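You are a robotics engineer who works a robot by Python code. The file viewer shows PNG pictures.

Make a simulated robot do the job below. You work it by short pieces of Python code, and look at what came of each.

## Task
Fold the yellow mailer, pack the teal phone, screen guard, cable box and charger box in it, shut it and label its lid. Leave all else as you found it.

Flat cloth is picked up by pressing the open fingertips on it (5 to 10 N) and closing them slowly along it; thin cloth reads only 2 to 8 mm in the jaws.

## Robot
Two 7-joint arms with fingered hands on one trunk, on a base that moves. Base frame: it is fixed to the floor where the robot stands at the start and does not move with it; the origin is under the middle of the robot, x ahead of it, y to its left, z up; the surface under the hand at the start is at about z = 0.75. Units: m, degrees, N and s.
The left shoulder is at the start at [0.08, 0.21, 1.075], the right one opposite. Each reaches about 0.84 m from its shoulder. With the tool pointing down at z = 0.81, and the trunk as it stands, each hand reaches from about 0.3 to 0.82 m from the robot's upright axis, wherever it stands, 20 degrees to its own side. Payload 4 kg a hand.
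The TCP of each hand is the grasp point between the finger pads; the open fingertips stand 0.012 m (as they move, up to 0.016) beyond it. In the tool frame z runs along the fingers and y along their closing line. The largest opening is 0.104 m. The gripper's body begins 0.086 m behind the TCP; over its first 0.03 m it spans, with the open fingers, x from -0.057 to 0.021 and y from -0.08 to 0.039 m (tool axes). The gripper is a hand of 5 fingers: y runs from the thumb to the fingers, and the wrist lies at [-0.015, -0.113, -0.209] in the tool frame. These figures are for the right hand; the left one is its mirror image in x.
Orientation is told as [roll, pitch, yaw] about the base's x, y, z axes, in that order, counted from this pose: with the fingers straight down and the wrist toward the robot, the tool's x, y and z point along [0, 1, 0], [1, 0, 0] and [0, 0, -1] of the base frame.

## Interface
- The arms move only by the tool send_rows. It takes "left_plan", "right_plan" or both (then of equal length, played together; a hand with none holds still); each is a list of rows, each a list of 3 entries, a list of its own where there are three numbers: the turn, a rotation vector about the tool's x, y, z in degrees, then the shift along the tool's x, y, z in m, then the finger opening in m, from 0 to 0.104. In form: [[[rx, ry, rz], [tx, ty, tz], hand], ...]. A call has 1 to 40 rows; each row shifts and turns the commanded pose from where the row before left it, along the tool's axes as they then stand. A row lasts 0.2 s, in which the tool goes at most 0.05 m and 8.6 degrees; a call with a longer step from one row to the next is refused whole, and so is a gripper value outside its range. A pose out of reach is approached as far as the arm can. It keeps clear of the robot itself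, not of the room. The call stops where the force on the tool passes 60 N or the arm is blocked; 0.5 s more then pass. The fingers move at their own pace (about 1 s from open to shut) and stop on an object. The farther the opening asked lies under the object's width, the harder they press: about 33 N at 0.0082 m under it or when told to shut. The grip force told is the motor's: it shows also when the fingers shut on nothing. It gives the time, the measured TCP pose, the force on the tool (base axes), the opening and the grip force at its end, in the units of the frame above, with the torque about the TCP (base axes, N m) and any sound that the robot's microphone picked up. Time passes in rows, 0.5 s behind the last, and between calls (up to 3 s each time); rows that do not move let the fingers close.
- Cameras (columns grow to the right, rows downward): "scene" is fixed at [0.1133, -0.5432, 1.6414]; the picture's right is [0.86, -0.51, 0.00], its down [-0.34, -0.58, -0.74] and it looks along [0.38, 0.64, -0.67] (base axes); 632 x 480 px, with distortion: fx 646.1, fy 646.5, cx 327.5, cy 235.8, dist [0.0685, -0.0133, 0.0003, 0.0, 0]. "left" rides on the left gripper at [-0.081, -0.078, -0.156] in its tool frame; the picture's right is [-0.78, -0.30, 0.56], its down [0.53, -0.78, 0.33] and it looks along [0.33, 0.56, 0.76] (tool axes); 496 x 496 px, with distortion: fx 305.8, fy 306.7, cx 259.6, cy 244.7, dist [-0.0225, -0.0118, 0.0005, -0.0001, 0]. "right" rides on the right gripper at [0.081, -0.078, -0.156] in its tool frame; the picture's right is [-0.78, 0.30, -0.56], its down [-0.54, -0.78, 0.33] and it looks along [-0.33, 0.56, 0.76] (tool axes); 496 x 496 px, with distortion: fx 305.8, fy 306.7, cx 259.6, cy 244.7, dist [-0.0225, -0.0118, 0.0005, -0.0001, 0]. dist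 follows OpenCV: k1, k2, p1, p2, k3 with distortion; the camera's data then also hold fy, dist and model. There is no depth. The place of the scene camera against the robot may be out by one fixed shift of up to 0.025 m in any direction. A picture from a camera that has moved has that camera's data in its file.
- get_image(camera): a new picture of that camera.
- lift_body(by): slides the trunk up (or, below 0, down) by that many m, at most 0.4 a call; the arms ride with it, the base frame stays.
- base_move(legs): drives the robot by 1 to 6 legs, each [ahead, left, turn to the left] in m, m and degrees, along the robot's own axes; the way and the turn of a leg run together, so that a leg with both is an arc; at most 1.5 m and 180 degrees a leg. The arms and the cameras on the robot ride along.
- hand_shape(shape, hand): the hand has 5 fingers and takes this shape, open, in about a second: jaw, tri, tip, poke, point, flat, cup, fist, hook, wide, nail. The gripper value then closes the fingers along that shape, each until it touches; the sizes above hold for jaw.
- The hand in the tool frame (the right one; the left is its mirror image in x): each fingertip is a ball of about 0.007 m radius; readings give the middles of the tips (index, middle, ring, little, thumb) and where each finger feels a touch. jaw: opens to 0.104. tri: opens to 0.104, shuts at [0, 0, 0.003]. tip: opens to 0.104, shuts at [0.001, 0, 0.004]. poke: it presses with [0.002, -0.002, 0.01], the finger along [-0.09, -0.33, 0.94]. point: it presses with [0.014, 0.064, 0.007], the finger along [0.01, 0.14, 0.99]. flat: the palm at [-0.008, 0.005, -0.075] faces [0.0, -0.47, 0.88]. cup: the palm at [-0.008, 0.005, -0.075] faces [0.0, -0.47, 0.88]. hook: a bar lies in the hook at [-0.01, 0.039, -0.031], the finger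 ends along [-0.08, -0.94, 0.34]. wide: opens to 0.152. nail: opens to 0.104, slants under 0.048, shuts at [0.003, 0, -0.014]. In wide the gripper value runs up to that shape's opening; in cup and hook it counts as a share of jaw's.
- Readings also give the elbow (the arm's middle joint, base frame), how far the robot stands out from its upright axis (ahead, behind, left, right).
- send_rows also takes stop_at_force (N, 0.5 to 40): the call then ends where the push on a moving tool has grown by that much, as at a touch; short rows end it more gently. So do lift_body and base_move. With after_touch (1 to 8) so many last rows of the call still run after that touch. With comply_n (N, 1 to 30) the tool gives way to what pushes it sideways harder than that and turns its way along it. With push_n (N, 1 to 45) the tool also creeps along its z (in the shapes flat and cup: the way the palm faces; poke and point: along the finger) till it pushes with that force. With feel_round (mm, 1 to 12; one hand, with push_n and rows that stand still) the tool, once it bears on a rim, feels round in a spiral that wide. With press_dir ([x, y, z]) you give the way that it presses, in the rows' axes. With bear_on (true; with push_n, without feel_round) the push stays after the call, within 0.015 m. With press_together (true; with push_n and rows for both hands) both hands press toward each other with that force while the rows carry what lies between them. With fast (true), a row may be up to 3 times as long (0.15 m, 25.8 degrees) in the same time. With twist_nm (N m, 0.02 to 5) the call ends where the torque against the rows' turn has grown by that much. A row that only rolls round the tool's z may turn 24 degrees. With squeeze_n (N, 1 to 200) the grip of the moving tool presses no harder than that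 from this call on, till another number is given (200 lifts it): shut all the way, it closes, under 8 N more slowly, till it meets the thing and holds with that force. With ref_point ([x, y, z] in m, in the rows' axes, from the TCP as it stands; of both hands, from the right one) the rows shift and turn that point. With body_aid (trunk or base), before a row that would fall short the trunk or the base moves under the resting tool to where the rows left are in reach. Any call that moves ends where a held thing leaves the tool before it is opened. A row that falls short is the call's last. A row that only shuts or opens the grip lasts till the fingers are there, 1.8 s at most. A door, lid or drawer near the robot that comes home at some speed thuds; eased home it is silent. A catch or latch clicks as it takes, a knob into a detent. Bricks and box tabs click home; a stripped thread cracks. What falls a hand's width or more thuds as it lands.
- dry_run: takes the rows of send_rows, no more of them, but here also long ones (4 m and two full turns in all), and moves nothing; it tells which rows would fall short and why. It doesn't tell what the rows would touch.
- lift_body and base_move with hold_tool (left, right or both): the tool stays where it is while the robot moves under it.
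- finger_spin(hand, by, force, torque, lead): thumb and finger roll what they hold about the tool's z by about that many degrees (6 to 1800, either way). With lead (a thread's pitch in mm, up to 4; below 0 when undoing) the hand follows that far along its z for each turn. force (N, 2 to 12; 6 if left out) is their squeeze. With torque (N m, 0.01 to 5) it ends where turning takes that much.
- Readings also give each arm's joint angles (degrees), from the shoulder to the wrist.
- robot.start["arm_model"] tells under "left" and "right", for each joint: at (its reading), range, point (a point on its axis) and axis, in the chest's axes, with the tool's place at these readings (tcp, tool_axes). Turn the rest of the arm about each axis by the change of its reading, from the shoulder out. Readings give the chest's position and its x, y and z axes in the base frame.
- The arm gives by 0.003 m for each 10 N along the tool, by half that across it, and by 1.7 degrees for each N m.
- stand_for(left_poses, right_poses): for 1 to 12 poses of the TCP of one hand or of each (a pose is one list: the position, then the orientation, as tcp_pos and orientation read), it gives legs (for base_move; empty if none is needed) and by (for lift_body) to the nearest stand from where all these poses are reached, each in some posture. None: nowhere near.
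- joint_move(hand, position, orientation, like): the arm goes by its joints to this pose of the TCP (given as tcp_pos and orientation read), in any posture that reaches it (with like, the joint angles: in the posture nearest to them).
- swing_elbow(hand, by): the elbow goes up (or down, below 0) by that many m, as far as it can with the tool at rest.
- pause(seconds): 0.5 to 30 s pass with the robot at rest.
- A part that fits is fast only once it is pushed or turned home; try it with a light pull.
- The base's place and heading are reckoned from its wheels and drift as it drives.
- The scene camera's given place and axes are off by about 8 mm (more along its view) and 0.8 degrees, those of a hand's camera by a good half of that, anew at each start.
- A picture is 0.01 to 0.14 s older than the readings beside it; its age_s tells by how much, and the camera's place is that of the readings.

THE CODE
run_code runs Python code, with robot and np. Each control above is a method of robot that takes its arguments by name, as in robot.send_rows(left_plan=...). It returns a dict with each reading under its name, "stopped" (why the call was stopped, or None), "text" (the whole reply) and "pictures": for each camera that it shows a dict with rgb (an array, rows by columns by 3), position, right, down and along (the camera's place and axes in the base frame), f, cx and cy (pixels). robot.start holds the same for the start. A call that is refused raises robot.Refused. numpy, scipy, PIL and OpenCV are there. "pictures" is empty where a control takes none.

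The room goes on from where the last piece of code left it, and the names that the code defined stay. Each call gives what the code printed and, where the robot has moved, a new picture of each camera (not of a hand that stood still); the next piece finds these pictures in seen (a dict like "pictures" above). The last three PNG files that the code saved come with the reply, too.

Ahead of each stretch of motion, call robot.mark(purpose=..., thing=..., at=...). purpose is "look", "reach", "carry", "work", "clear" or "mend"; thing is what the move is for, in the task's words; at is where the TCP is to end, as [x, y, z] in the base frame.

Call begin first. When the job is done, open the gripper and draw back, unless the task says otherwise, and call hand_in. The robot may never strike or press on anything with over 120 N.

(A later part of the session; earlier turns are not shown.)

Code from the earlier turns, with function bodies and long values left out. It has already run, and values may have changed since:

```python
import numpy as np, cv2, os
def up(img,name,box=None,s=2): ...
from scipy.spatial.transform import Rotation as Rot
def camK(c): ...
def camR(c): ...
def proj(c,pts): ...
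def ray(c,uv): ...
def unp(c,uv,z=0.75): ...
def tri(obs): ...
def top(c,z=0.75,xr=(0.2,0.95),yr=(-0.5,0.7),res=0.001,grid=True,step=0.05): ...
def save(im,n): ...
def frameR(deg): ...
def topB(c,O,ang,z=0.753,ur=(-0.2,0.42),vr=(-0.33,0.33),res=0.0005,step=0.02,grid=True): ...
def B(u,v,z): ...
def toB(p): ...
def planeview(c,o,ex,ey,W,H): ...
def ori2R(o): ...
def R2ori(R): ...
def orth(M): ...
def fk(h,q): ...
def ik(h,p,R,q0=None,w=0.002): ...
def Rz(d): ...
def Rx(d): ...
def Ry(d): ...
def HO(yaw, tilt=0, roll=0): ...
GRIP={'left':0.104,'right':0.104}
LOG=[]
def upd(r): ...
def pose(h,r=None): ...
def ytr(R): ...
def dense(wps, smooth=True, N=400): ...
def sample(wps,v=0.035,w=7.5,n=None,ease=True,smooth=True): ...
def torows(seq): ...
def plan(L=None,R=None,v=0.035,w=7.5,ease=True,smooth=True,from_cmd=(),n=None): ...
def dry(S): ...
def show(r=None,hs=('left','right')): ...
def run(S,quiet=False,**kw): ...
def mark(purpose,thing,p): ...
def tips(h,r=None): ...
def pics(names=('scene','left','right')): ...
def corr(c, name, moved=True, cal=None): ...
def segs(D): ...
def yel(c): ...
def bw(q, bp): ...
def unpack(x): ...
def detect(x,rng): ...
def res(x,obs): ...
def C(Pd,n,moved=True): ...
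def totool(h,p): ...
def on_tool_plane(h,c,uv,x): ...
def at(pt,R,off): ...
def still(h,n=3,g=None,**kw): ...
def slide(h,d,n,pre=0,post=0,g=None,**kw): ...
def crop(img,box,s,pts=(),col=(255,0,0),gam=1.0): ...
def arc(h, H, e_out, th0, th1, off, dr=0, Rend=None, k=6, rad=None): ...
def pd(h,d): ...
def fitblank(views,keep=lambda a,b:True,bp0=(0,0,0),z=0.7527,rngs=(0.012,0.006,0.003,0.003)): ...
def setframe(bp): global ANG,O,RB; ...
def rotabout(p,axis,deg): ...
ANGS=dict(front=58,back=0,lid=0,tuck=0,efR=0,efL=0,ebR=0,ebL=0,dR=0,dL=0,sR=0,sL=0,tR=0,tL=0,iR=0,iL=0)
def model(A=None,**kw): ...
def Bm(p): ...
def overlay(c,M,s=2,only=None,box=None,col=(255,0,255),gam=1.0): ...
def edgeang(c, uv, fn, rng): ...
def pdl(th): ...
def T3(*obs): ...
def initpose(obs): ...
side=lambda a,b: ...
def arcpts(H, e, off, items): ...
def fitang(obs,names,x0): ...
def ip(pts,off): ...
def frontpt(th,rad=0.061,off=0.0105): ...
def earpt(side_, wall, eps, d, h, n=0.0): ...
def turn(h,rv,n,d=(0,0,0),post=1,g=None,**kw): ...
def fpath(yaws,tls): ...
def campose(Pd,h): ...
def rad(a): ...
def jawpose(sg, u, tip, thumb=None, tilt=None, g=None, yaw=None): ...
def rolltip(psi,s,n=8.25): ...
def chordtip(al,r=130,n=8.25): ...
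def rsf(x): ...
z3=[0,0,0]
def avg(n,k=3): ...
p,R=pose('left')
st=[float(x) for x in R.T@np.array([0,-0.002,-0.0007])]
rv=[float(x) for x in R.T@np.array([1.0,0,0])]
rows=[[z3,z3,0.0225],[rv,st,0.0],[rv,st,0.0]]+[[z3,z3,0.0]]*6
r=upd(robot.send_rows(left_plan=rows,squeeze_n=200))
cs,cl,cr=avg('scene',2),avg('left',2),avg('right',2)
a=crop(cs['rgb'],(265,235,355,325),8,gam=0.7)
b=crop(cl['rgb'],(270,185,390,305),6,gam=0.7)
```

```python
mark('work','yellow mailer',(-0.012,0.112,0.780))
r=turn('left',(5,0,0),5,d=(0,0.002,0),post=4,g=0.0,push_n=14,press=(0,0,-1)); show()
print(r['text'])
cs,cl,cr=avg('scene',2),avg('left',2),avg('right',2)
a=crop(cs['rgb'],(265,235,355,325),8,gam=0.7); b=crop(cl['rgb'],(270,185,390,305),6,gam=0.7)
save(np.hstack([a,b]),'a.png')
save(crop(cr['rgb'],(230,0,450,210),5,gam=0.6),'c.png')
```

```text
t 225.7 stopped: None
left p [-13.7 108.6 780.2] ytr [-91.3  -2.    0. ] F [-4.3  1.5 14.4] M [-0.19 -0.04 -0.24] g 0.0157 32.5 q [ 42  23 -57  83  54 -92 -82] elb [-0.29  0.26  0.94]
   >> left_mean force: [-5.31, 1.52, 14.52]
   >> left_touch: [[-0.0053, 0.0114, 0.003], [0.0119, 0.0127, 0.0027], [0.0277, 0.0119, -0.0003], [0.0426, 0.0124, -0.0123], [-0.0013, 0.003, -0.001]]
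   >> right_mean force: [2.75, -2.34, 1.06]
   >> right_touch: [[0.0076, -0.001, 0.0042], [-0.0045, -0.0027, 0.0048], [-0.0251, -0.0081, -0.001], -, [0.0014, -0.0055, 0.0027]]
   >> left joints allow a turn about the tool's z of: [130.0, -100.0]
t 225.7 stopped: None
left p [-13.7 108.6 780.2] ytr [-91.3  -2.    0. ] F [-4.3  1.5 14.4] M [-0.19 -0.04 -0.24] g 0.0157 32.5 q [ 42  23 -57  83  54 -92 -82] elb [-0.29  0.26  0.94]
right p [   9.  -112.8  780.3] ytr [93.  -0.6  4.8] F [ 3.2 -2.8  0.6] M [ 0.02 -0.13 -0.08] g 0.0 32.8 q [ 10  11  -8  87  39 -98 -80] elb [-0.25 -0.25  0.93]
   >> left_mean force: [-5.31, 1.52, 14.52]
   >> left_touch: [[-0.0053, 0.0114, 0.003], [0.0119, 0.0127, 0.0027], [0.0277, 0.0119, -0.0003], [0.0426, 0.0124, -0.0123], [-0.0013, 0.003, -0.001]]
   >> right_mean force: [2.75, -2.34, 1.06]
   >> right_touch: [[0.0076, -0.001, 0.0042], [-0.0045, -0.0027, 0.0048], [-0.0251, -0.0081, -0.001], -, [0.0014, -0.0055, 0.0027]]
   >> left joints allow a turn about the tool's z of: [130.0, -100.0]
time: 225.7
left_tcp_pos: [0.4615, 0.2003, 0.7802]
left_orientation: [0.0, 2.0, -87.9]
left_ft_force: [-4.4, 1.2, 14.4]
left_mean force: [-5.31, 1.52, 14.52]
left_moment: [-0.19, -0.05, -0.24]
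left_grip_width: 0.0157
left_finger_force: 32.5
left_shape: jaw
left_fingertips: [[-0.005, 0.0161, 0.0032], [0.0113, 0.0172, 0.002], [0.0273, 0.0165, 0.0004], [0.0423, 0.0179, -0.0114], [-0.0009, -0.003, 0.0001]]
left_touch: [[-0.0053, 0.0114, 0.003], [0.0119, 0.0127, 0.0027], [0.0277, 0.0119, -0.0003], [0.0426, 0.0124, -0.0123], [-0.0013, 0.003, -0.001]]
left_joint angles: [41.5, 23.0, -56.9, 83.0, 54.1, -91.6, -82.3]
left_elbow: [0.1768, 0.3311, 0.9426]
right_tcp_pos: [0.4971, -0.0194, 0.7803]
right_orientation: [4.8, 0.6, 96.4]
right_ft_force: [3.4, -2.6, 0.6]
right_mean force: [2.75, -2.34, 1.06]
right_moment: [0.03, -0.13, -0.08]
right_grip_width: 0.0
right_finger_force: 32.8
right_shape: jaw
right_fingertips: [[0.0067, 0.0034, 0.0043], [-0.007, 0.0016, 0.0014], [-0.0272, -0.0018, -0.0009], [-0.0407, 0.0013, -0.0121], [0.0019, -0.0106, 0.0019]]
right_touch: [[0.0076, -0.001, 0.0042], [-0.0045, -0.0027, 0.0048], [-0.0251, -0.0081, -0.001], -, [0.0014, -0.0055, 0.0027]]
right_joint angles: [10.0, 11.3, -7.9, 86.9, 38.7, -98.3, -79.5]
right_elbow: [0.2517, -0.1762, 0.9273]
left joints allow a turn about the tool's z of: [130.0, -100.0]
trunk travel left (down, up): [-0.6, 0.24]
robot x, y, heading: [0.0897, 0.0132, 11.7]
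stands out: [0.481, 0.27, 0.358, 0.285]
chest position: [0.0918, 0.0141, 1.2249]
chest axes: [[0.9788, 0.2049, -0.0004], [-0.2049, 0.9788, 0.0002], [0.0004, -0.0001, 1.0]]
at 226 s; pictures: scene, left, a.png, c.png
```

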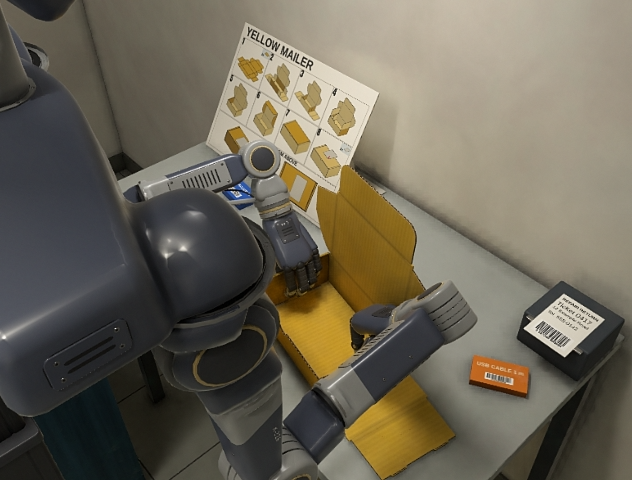

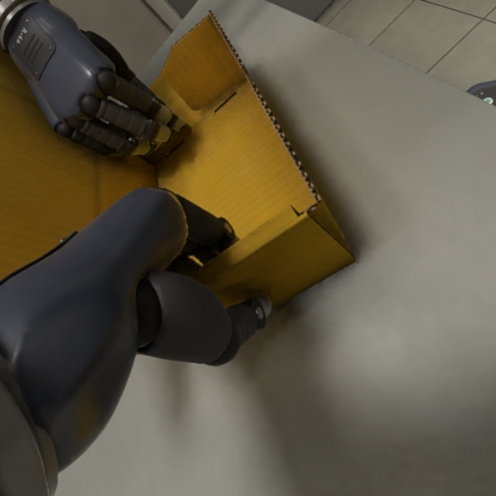

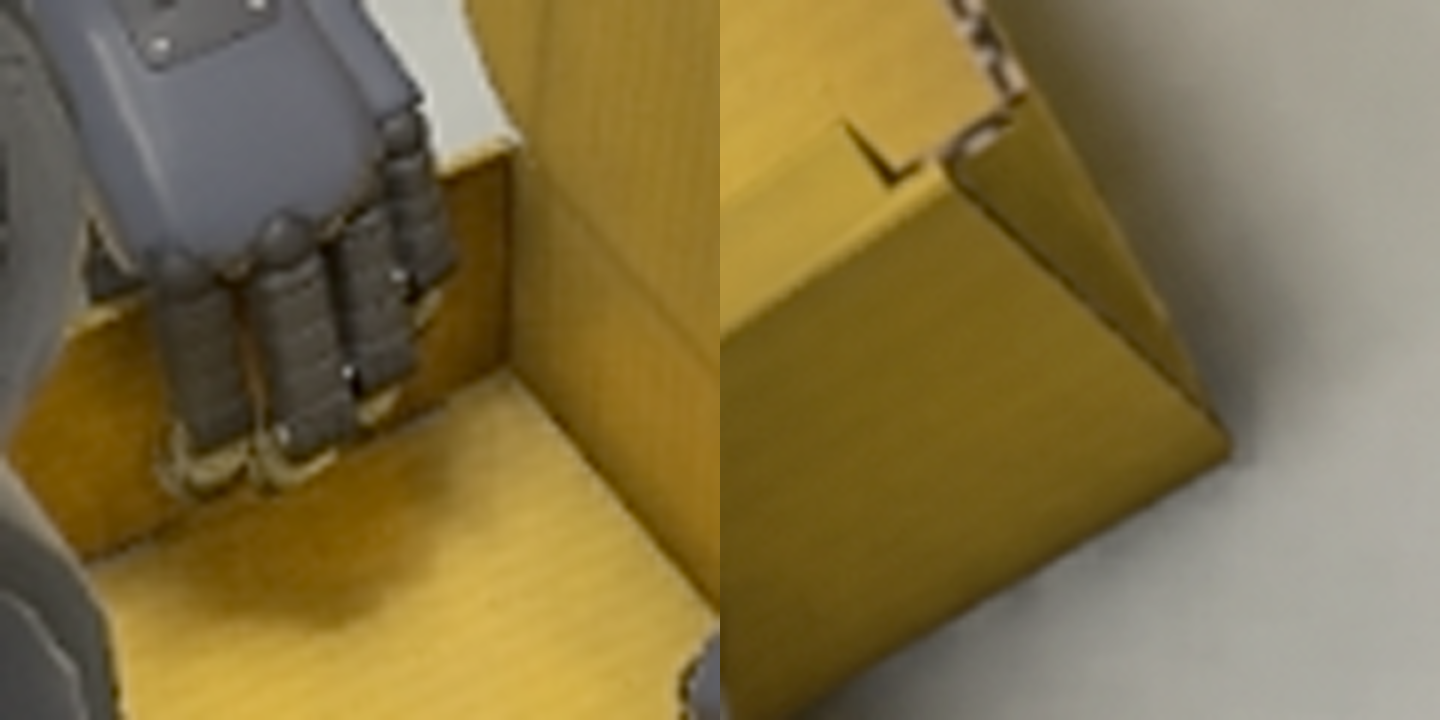

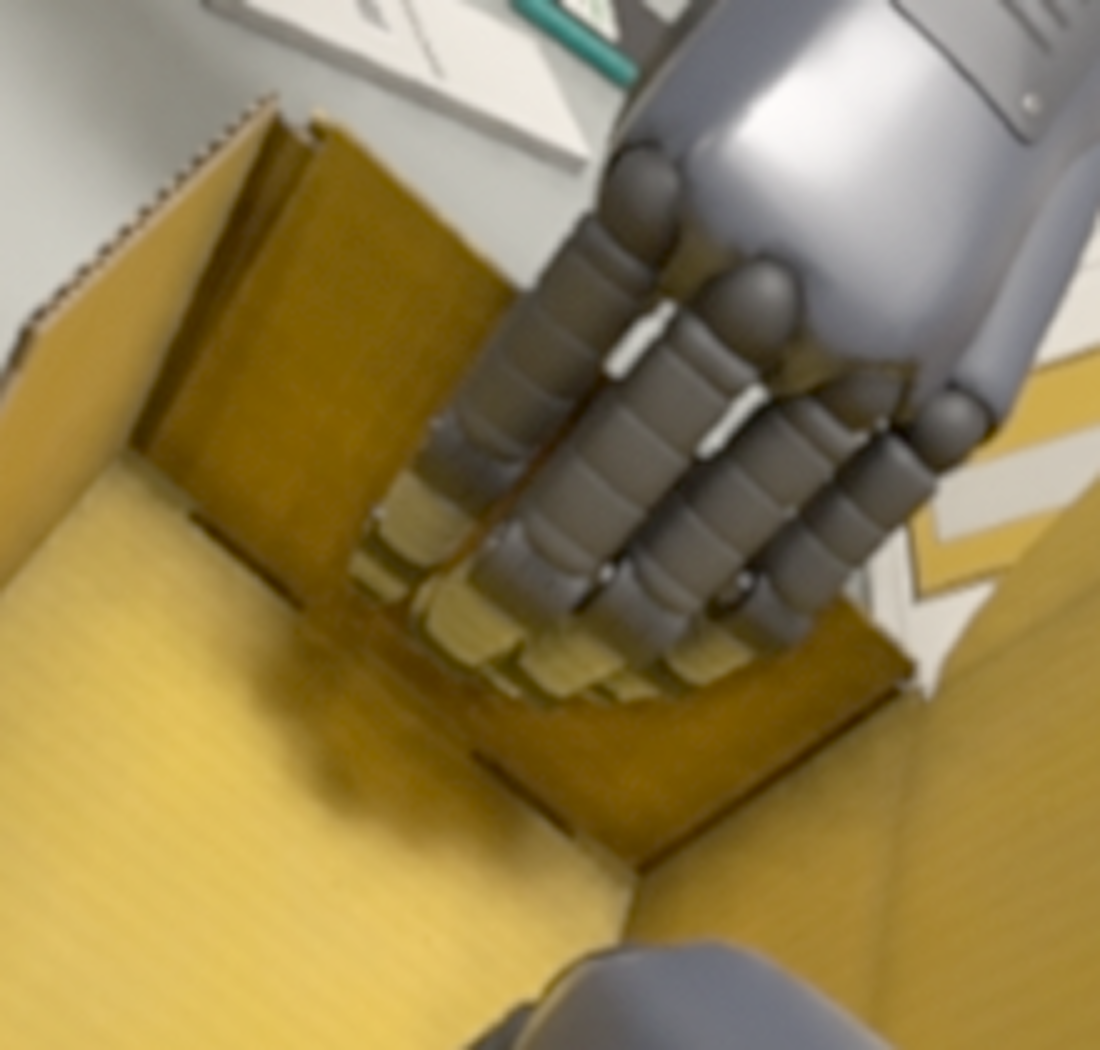

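```python
keys=set()
for l in LOG:
    keys|=set(l.keys())
    for w_ in ('click','sound','heard','thud'):
        if w_ in l['text']: print(l['time'],[x for x in l['text'].split('\n') if w_ in x])
print(keys)
g=robot.get_image(camera='right'); print({k:(v if k not in('pictures','rgb') else '...') for k,v in g.items()})
cr=avg('right',4)
save(crop(cr['rgb'],(245,75,375,190),8,gam=0.6),'c.png')
```

```text
{'right_moment', 'left_elbow', 'right_still pressing with', 'left_ft_force', "left joints allow a turn about the tool's z of", 'trunk travel left (down, up)', 'left_moment', 'chest position', 'pictures', 'right_finger_force', 'left_still pressing with', 'left_tcp_pos', 'left_shape', 'stopped', 'right_mean force', 'left_fingertips', 'stands out', 'right_orientation', 'chest axes', 'left_touch', 'right_joint angles', 'right_shape', "right joints allow a turn about the tool's z of", 'robot x, y, heading', 'right_elbow', 'right_tcp_pos', 'right_ft_force', 'left_joint angles', 'right_fingertips', 'stopped in row 8 (left hand)', 'text', 'left_orientation', 'left_finger_force', 'time', 'right_touch', 'left_mean force', 'right_grip_width', 'left_grip_width'}
{'stopped': None, 'text': 'taken', 'taken': '', 'pictures': '...'}
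at 226 s; pictures: c.png
```

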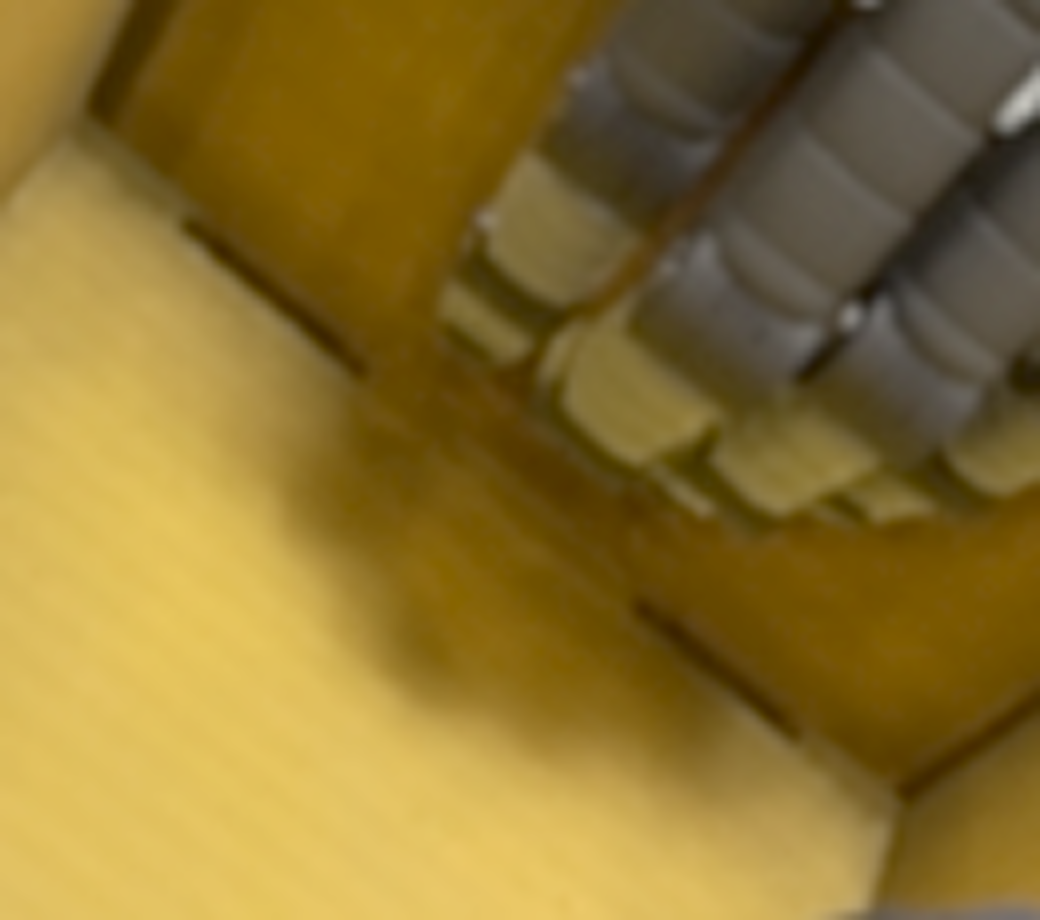

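```python
r=upd(robot.send_rows(left_plan=[[z3,z3,0.019],[z3,z3,0.019],[z3,z3,0.0225],[z3,z3,0.0225]])); LOG.append(r); GRIP['left']=0.0225; show()
print(tips('left')*1000, r['left_fingertips'])
cs,cl,cr=avg('scene',2),avg('left',2),avg('right',2)
a=crop(cs['rgb'],(265,235,355,325),8,gam=0.7); b=crop(cl['rgb'],(270,185,390,305),6,gam=0.7)
save(np.hstack([a,b]),'a.png')
save(crop(cr['rgb'],(230,0,450,210),5,gam=0.6),'c.png')
```

```text
t 227.9 stopped: None
left p [-12.3 108.9 781.8] ytr [-91.8  -1.7  -0.1] F [ 0.2 -0.7 -0.8] M [-0.02  0.   -0.01] g 0.0265 7.5 q [ 42  23 -57  83  54 -92 -82] elb [-0.29  0.26  0.94]
right p [   8.4 -111.5  780.9] ytr [93.2 -0.4  5. ] F [-0.3 -0.3  2.9] M [ 0.01 -0.05 -0.02] g 0.0 33.0 q [ 10  11  -8  87  39 -99 -79] elb [-0.25 -0.26  0.93]
   >> left_mean force: [-0.16, -0.23, 0.53]
   >> left_touch: [[-0.0056, 0.0153, 0.0041], [0.0105, 0.016, 0.003], -, -, [-0.001, 0.0012, 0.0001]]
   >> right_mean force: [0.29, -0.91, 1.85]
   >> right_touch: [[0.0066, -0.0008, 0.0043], [-0.0092, -0.0033, 0.0019], [-0.0253, -0.007, -0.0016], -, [0.0014, -0.0056, 0.0019]]
   >> left joints allow a turn about the tool's z of: [140.0, -100.0]
[[-18.6059001   87.99808248 777.98243294]
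 [ -1.82605179  87.08430174 777.94125783]
 [ 14.35750227  86.06708968 781.99931864]
 [ 30.21756678  87.15208602 793.123218  ]
 [-12.98792243 114.45262451 781.26504361]] [[-0.0057, 0.0212, 0.0032], [0.0111, 0.0216, 0.0032], [0.0273, 0.022, -0.0009], [0.0431, 0.0201, -0.012], [-0.0009, -0.0055, 0.0007]]
at 228 s; pictures: scene, left, a.png, c.png
```

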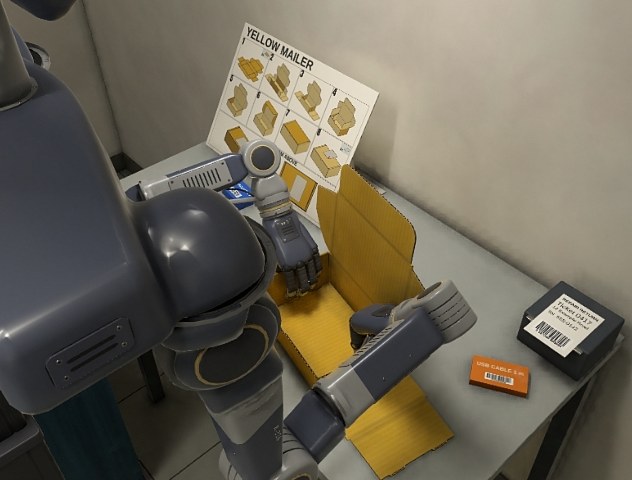

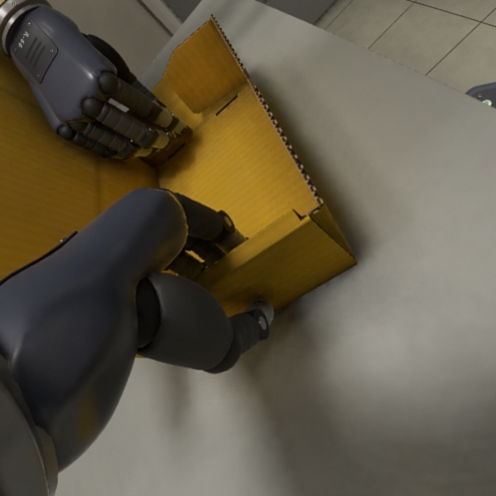

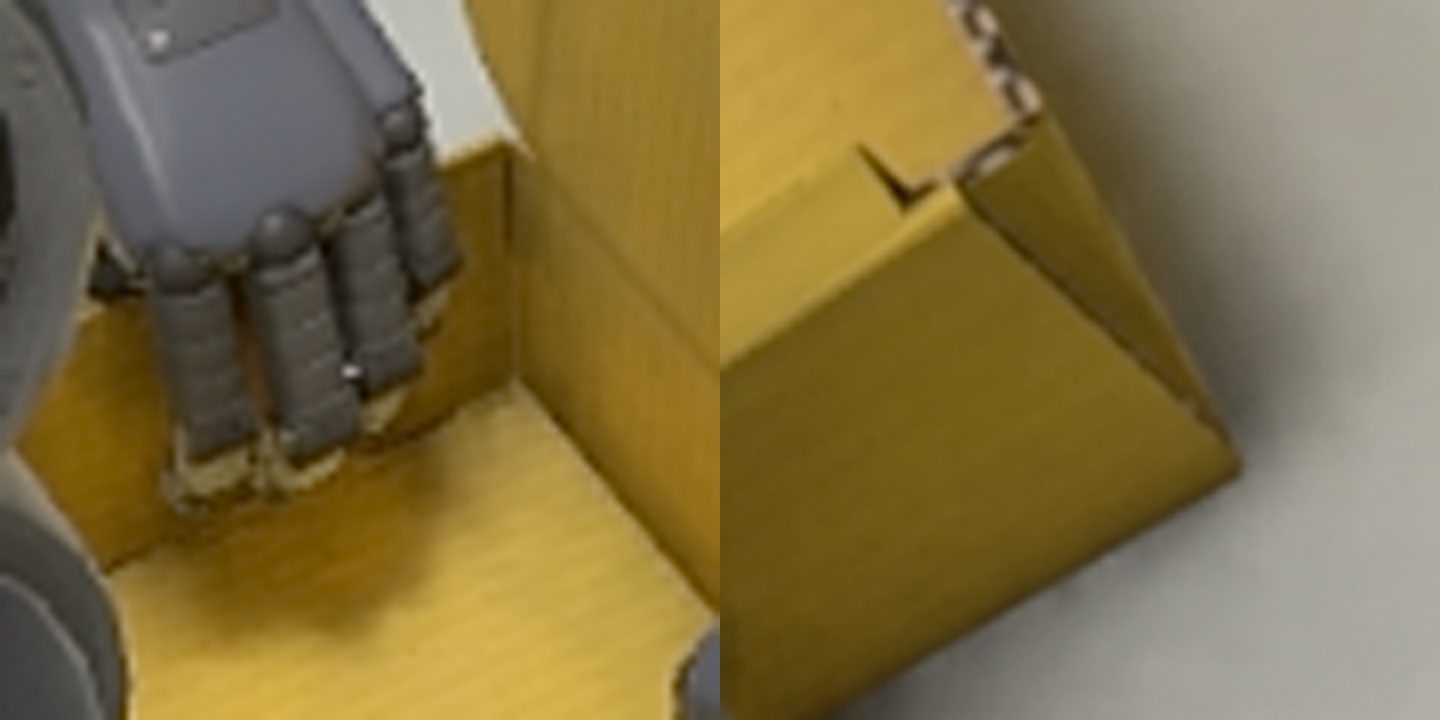

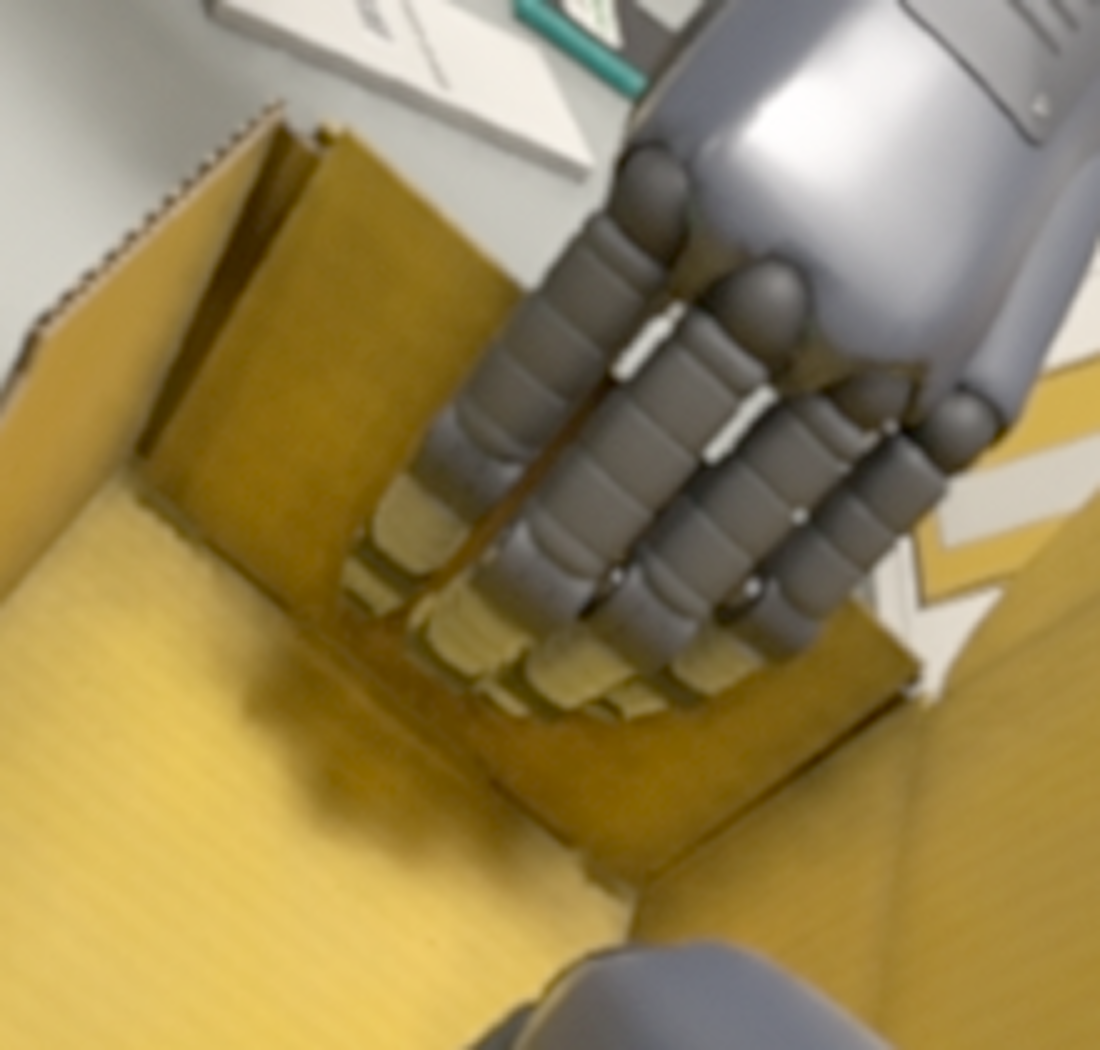

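```python
p,R=pose('left')
dn=lambda d,dv=0:[float(x) for x in R.T@np.array([0,dv,-d])]
rv=[float(x) for x in R.T@np.array([1.0,0,0])]
rows=[[rv,dn(0.0015),0.0225]]*2+[[rv,dn(0.0012,0.0004),g] for g in (0.019,0.0155,0.012,0.008,0.004)]+[[z3,z3,0.0]]*4
mark('work','yellow mailer',(-0.012,0.110,0.776))
r=upd(robot.send_rows(left_plan=rows,squeeze_n=200)); LOG.append(r); GRIP['left']=0.0; show()
print(tips('left')*1000, r['left_fingertips'])
cs,cl,cr=avg('scene',2),avg('left',2),avg('right',2)
a=crop(cs['rgb'],(265,235,355,325),8,gam=0.7); b=crop(cl['rgb'],(270,185,390,305),6,gam=0.7)
save(np.hstack([a,b]),'a.png')
save(crop(cr['rgb'],(230,0,450,210),5,gam=0.6),'c.png')
```

```text
t 228.7 stopped: stopped in row 2 (left hand): the held thing left the tool; the commanded pose is now the measured one
left p [-13.8 107.9 781.3] ytr [-91.5  -1.8   0. ] F [-0.3 -1.7  1.3] M [-0.01 -0.01 -0.03] g 0.0236 0.0 q [ 41  23 -57  83  54 -92 -82] elb [-0.29  0.26  0.94]
right p [   8.4 -111.3  781. ] ytr [93.2 -0.4  4.9] F [-1.3  1.   2.3] M [-0.01 -0.09  0.03] g 0.0 33.3 q [ 10  11  -8  87  39 -99 -79] elb [-0.25 -0.26  0.93]
   >> left_touch: [[-0.0057, 0.013, 0.0049], [0.011, 0.0133, 0.0053], -, -, -]
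   >> right_touch: [[0.0072, -0.0003, 0.0043], [-0.01, -0.0038, 0.002], [-0.025, -0.0072, -0.0009], -, [0.001, -0.0049, 0.0023]]
   >> left joints allow a turn about the tool's z of: [130.0, -100.0]
   >> stopped in row 2 (left hand): the held thing left the tool; the commanded pose is now the measured one
[[-20.08606822  89.57154155 777.21748692]
 [ -3.2012146   88.76108129 776.60521868]
 [ 13.29248031  88.30337844 781.00618862]
 [ 28.43518936  85.85724917 792.44711578]
 [-12.93244055 130.92654658 777.12172424]] [[-0.0058, 0.0186, 0.0035], [0.0111, 0.019, 0.0041], [0.0276, 0.0189, -0.0003], [0.0428, 0.0206, -0.0118], [0.0003, -0.0229, 0.0049]]
at 229 s; pictures: scene, a.png, c.png
```

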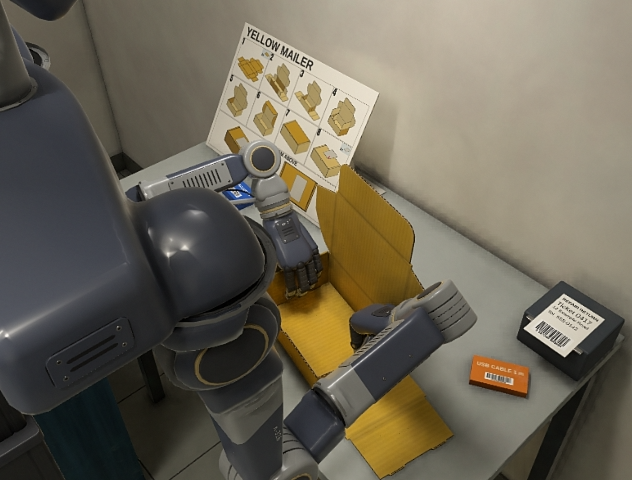

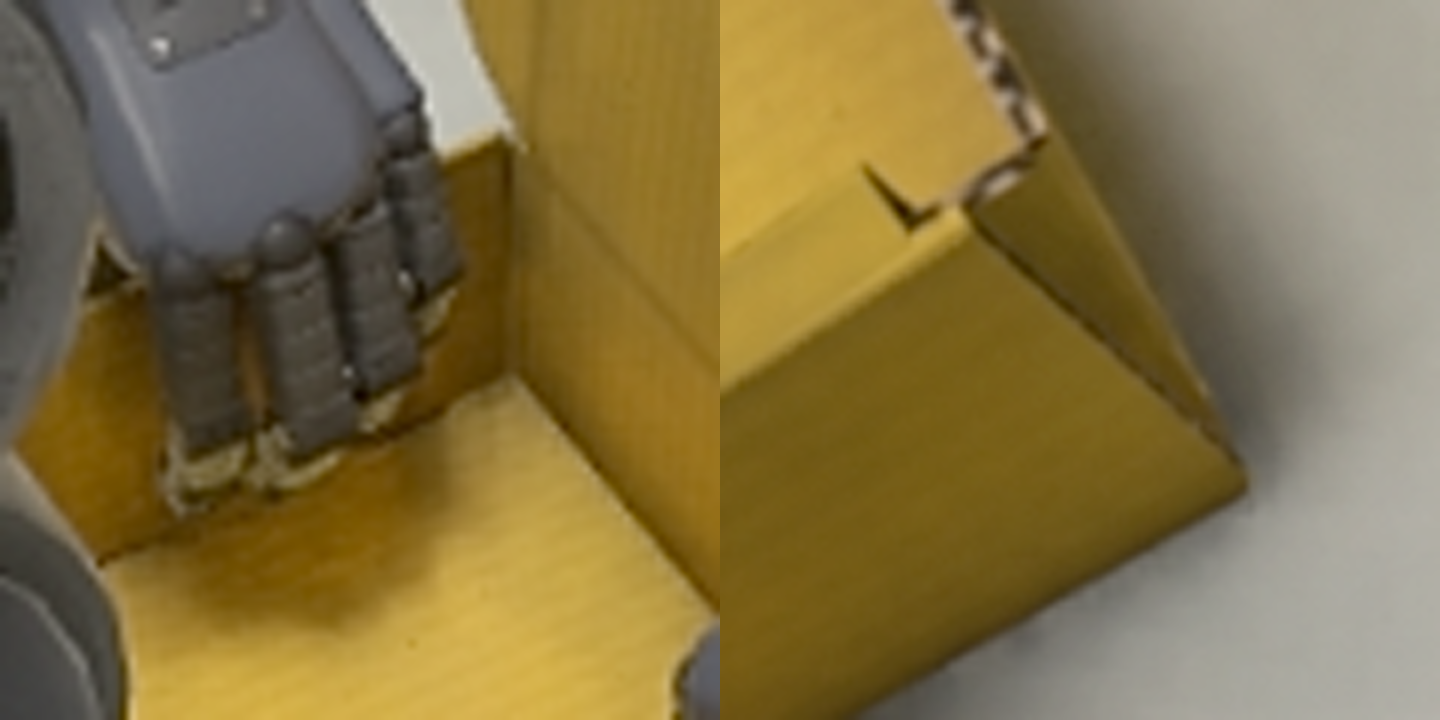

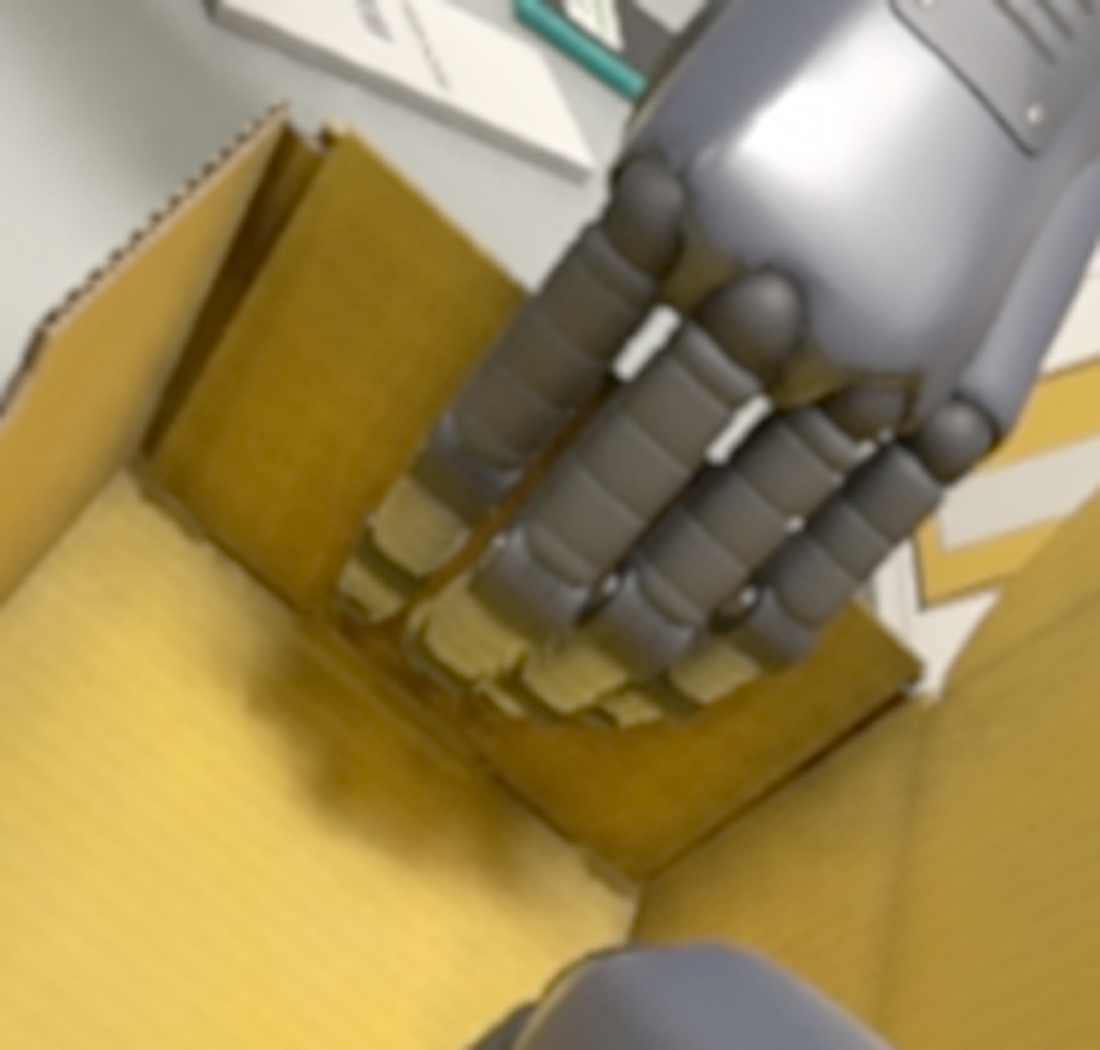

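```python
GRIP['left']=0.0236
M=model(sL=90,tL=80,iL=92)
save(overlay(cs,M,3,box=(250,150,500,480)),'a.png'); save(overlay(cl,M,2),'b.png'); save(overlay(cr,M,2),'c.png')
```

```text
at 229 s; pictures: a.png, b.png, c.png
```

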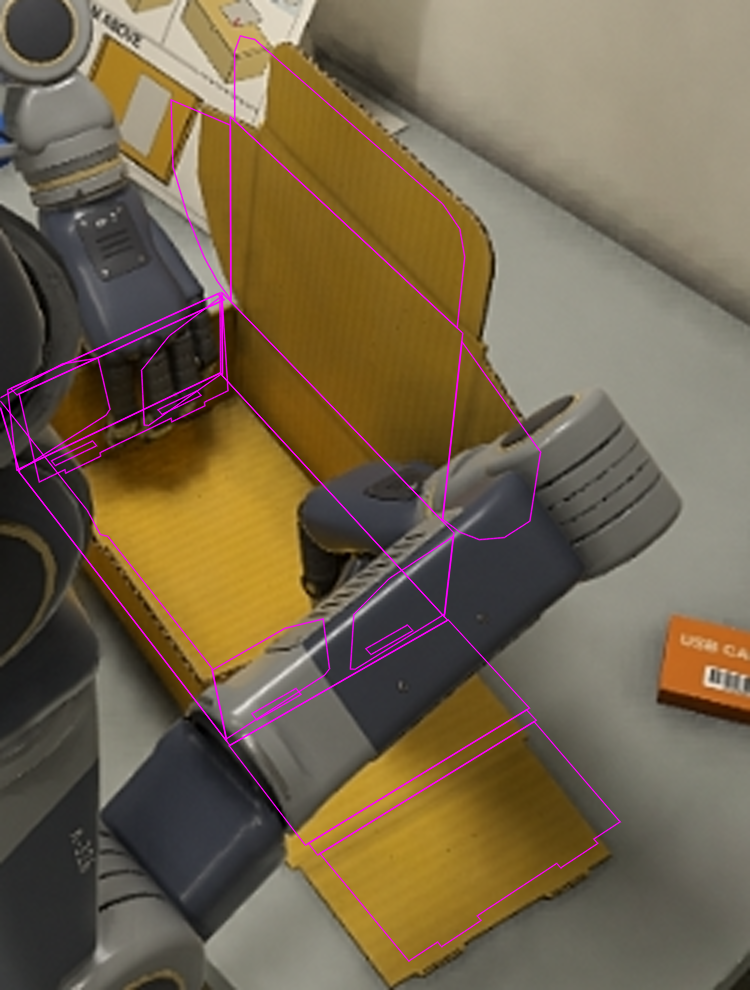

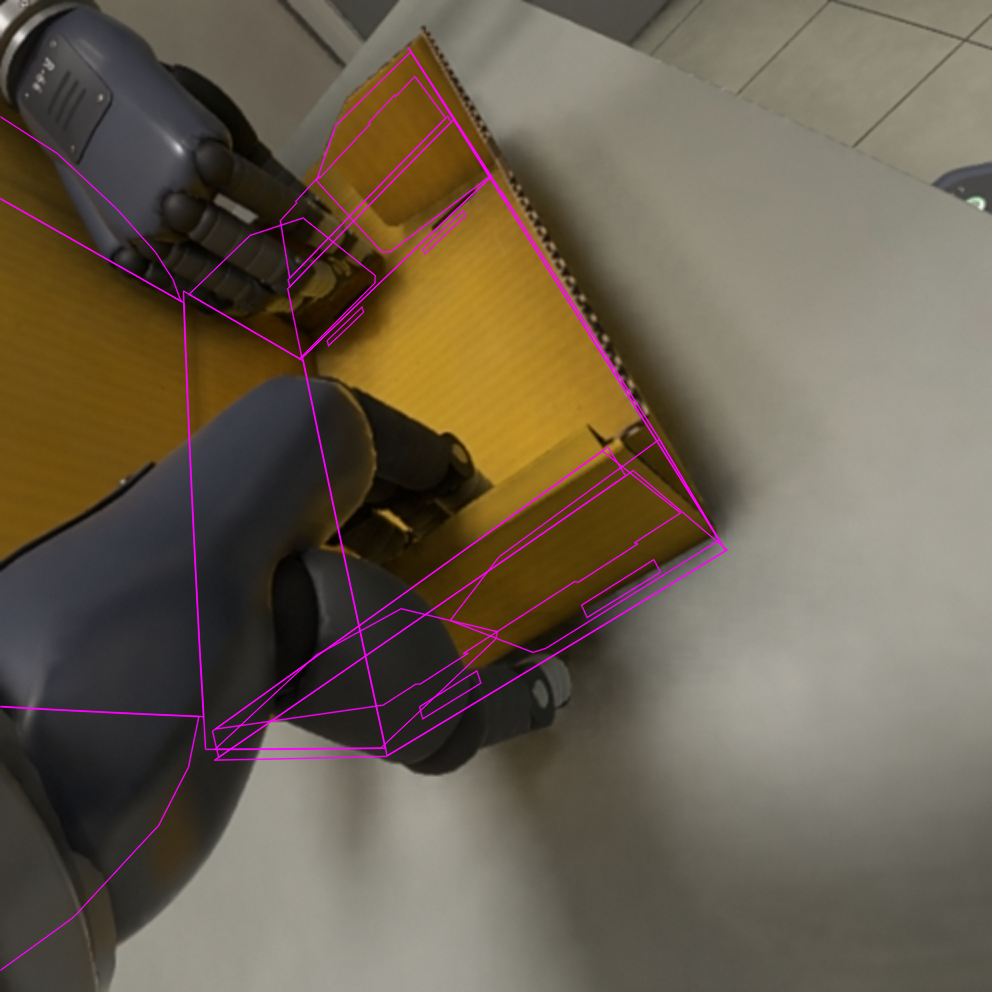

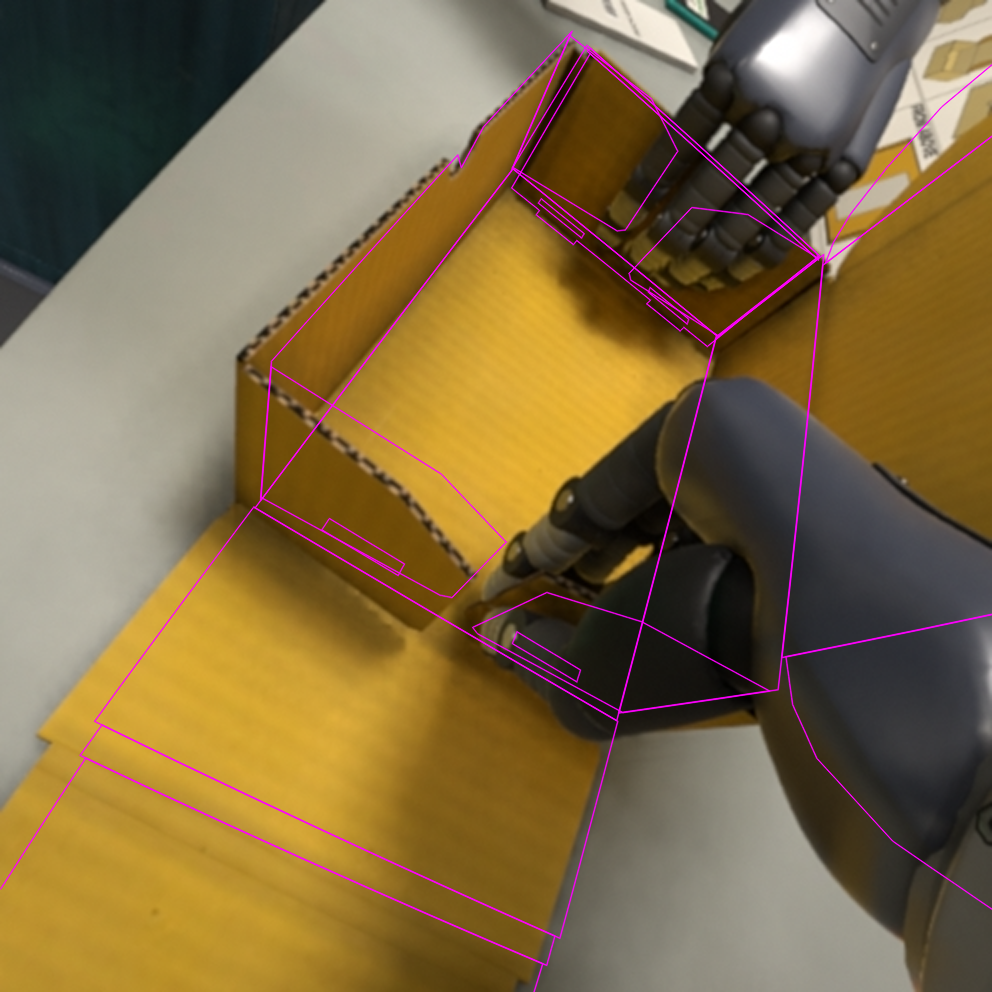

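```python
sc=lambda x,y,s=3,o=(250,150):(x/s+o[0]-0.33,y/s+o[1]-0.33)
b0=initpose([(cr,(-0.075,-0.191),(19,367.5)),(cr,(0.075,-0.191),(264,491)),(cs,(-0.075,-0.191),sc(285,860)),(cs,(0.069,-0.268),sc(611,855)),(cs,(-0.069,-0.268),sc(392,987)),(cl,(-0.075,0.119),(359,263.5))])
setframe(b0); show()
print(tips('left')*1000)
ANGS.update(sL=91,tL=75,iL=97,efL=90,ebL=92,front=82,back=88)
M=model()
save(overlay(cs,M,3,box=(250,150,500,480)),'a.png'); save(overlay(cl,M,2),'b.png'); save(overlay(cr,M,2),'c.png')
IUR=np.array([-0.0003,0.043,0.003])
for yaw,tl,ro in [(20,10,0),(30,10,-10),(40,15,-15),(10,5,0)]:
    Rr=HO(yaw,tl,ro); pr=at((-0.058,0.113,0.834),Rr,IUR)
    S=plan(R=[(np.array([0.0,-0.10,0.87]),HO(80,0,0)),(np.array([-0.05,0.0,0.87]),HO(50,5,0)),(pr,Rr)],v=0.04)
    print(yaw,tl,ro,np.round(pr*1000)); d=dry(S)
```

```text
init [-3.6 -9. ] -1.59 [-1.9  0.9 -3.1 -3.3  5.1  1.9  2.1 -2.7  2.2 -1.2 -0.8  2.5]
frame [0.47842308 0.08352775] 1.7716230198400418
t 228.7 stopped: stopped in row 2 (left hand): the held thing left the tool; the commanded pose is now the measured one
left p [-13.4 116.5 781.3] ytr [-89.9  -1.8   0. ] F [-0.3 -1.7  1.3] M [-0.01 -0.01 -0.03] g 0.0236 0.0 q [ 41  23 -57  83  54 -92 -82] elb [-0.29  0.26  0.94]
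right p [  14.8 -101.9  781. ] ytr [94.8 -0.4  4.9] F [-1.4  0.9  2.3] M [-0.   -0.09  0.03] g 0.0 33.3 q [ 10  11  -8  87  39 -99 -79] elb [-0.24 -0.25  0.93]
   >> left_touch: [[-0.0057, 0.013, 0.0049], [0.011, 0.0133, 0.0053], -, -, -]
   >> right_touch: [[0.0072, -0.0003, 0.0043], [-0.01, -0.0038, 0.002], [-0.025, -0.0072, -0.0009], -, [0.001, -0.0049, 0.0023]]
   >> left joints allow a turn about the tool's z of: [130.0, -100.0]
   >> stopped in row 2 (left hand): the held thing left the tool; the commanded pose is now the measured one
[[-19.18506347  98.04921191 777.21748692]
 [ -2.28425233  97.70612282 776.60521868]
 [ 14.21579197  97.70483612 781.00618862]
 [ 29.42037032  95.67851351 792.44711578]
 [-13.1781163  139.58627265 777.12172424]]
20 10 0 [-98.  99. 829.]
12 rows; every row is in reach
right fingertips at the last pose, as now bent (base frame): [[0.378, 0.186, 0.826], [0.382, 0.169, 0.828], [0.385, 0.154, 0.831], [0.391, 0.139, 0.843], [0.369, 0.177, 0.826]]
30 10 -10 [-96.  92. 829.]
11 rows; every row is in reach
right fingertips at the last pose, as now bent (base frame): [[0.38, 0.179, 0.825], [0.387, 0.164, 0.83], [0.391, 0.15, 0.835], [0.398, 0.138, 0.85], [0.372, 0.169, 0.826]]
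40 15 -15 [-91.  87. 826.]
11 rows; every row is in reach
right fingertips at the last pose, as now bent (base frame): [[0.385, 0.174, 0.822], [0.393, 0.16, 0.827], [0.398, 0.146, 0.833], [0.406, 0.136, 0.849], [0.378, 0.162, 0.822]]
10 5 0 [-100.  106.  833.]
13 rows; every row is in reach
right fingertips at the last pose, as now bent (base frame): [[0.377, 0.193, 0.83], [0.378, 0.176, 0.832], [0.378, 0.16, 0.834], [0.383, 0.145, 0.847], [0.366, 0.186, 0.831]]
at 229 s; pictures: scene, a.png, b.png, c.png
```

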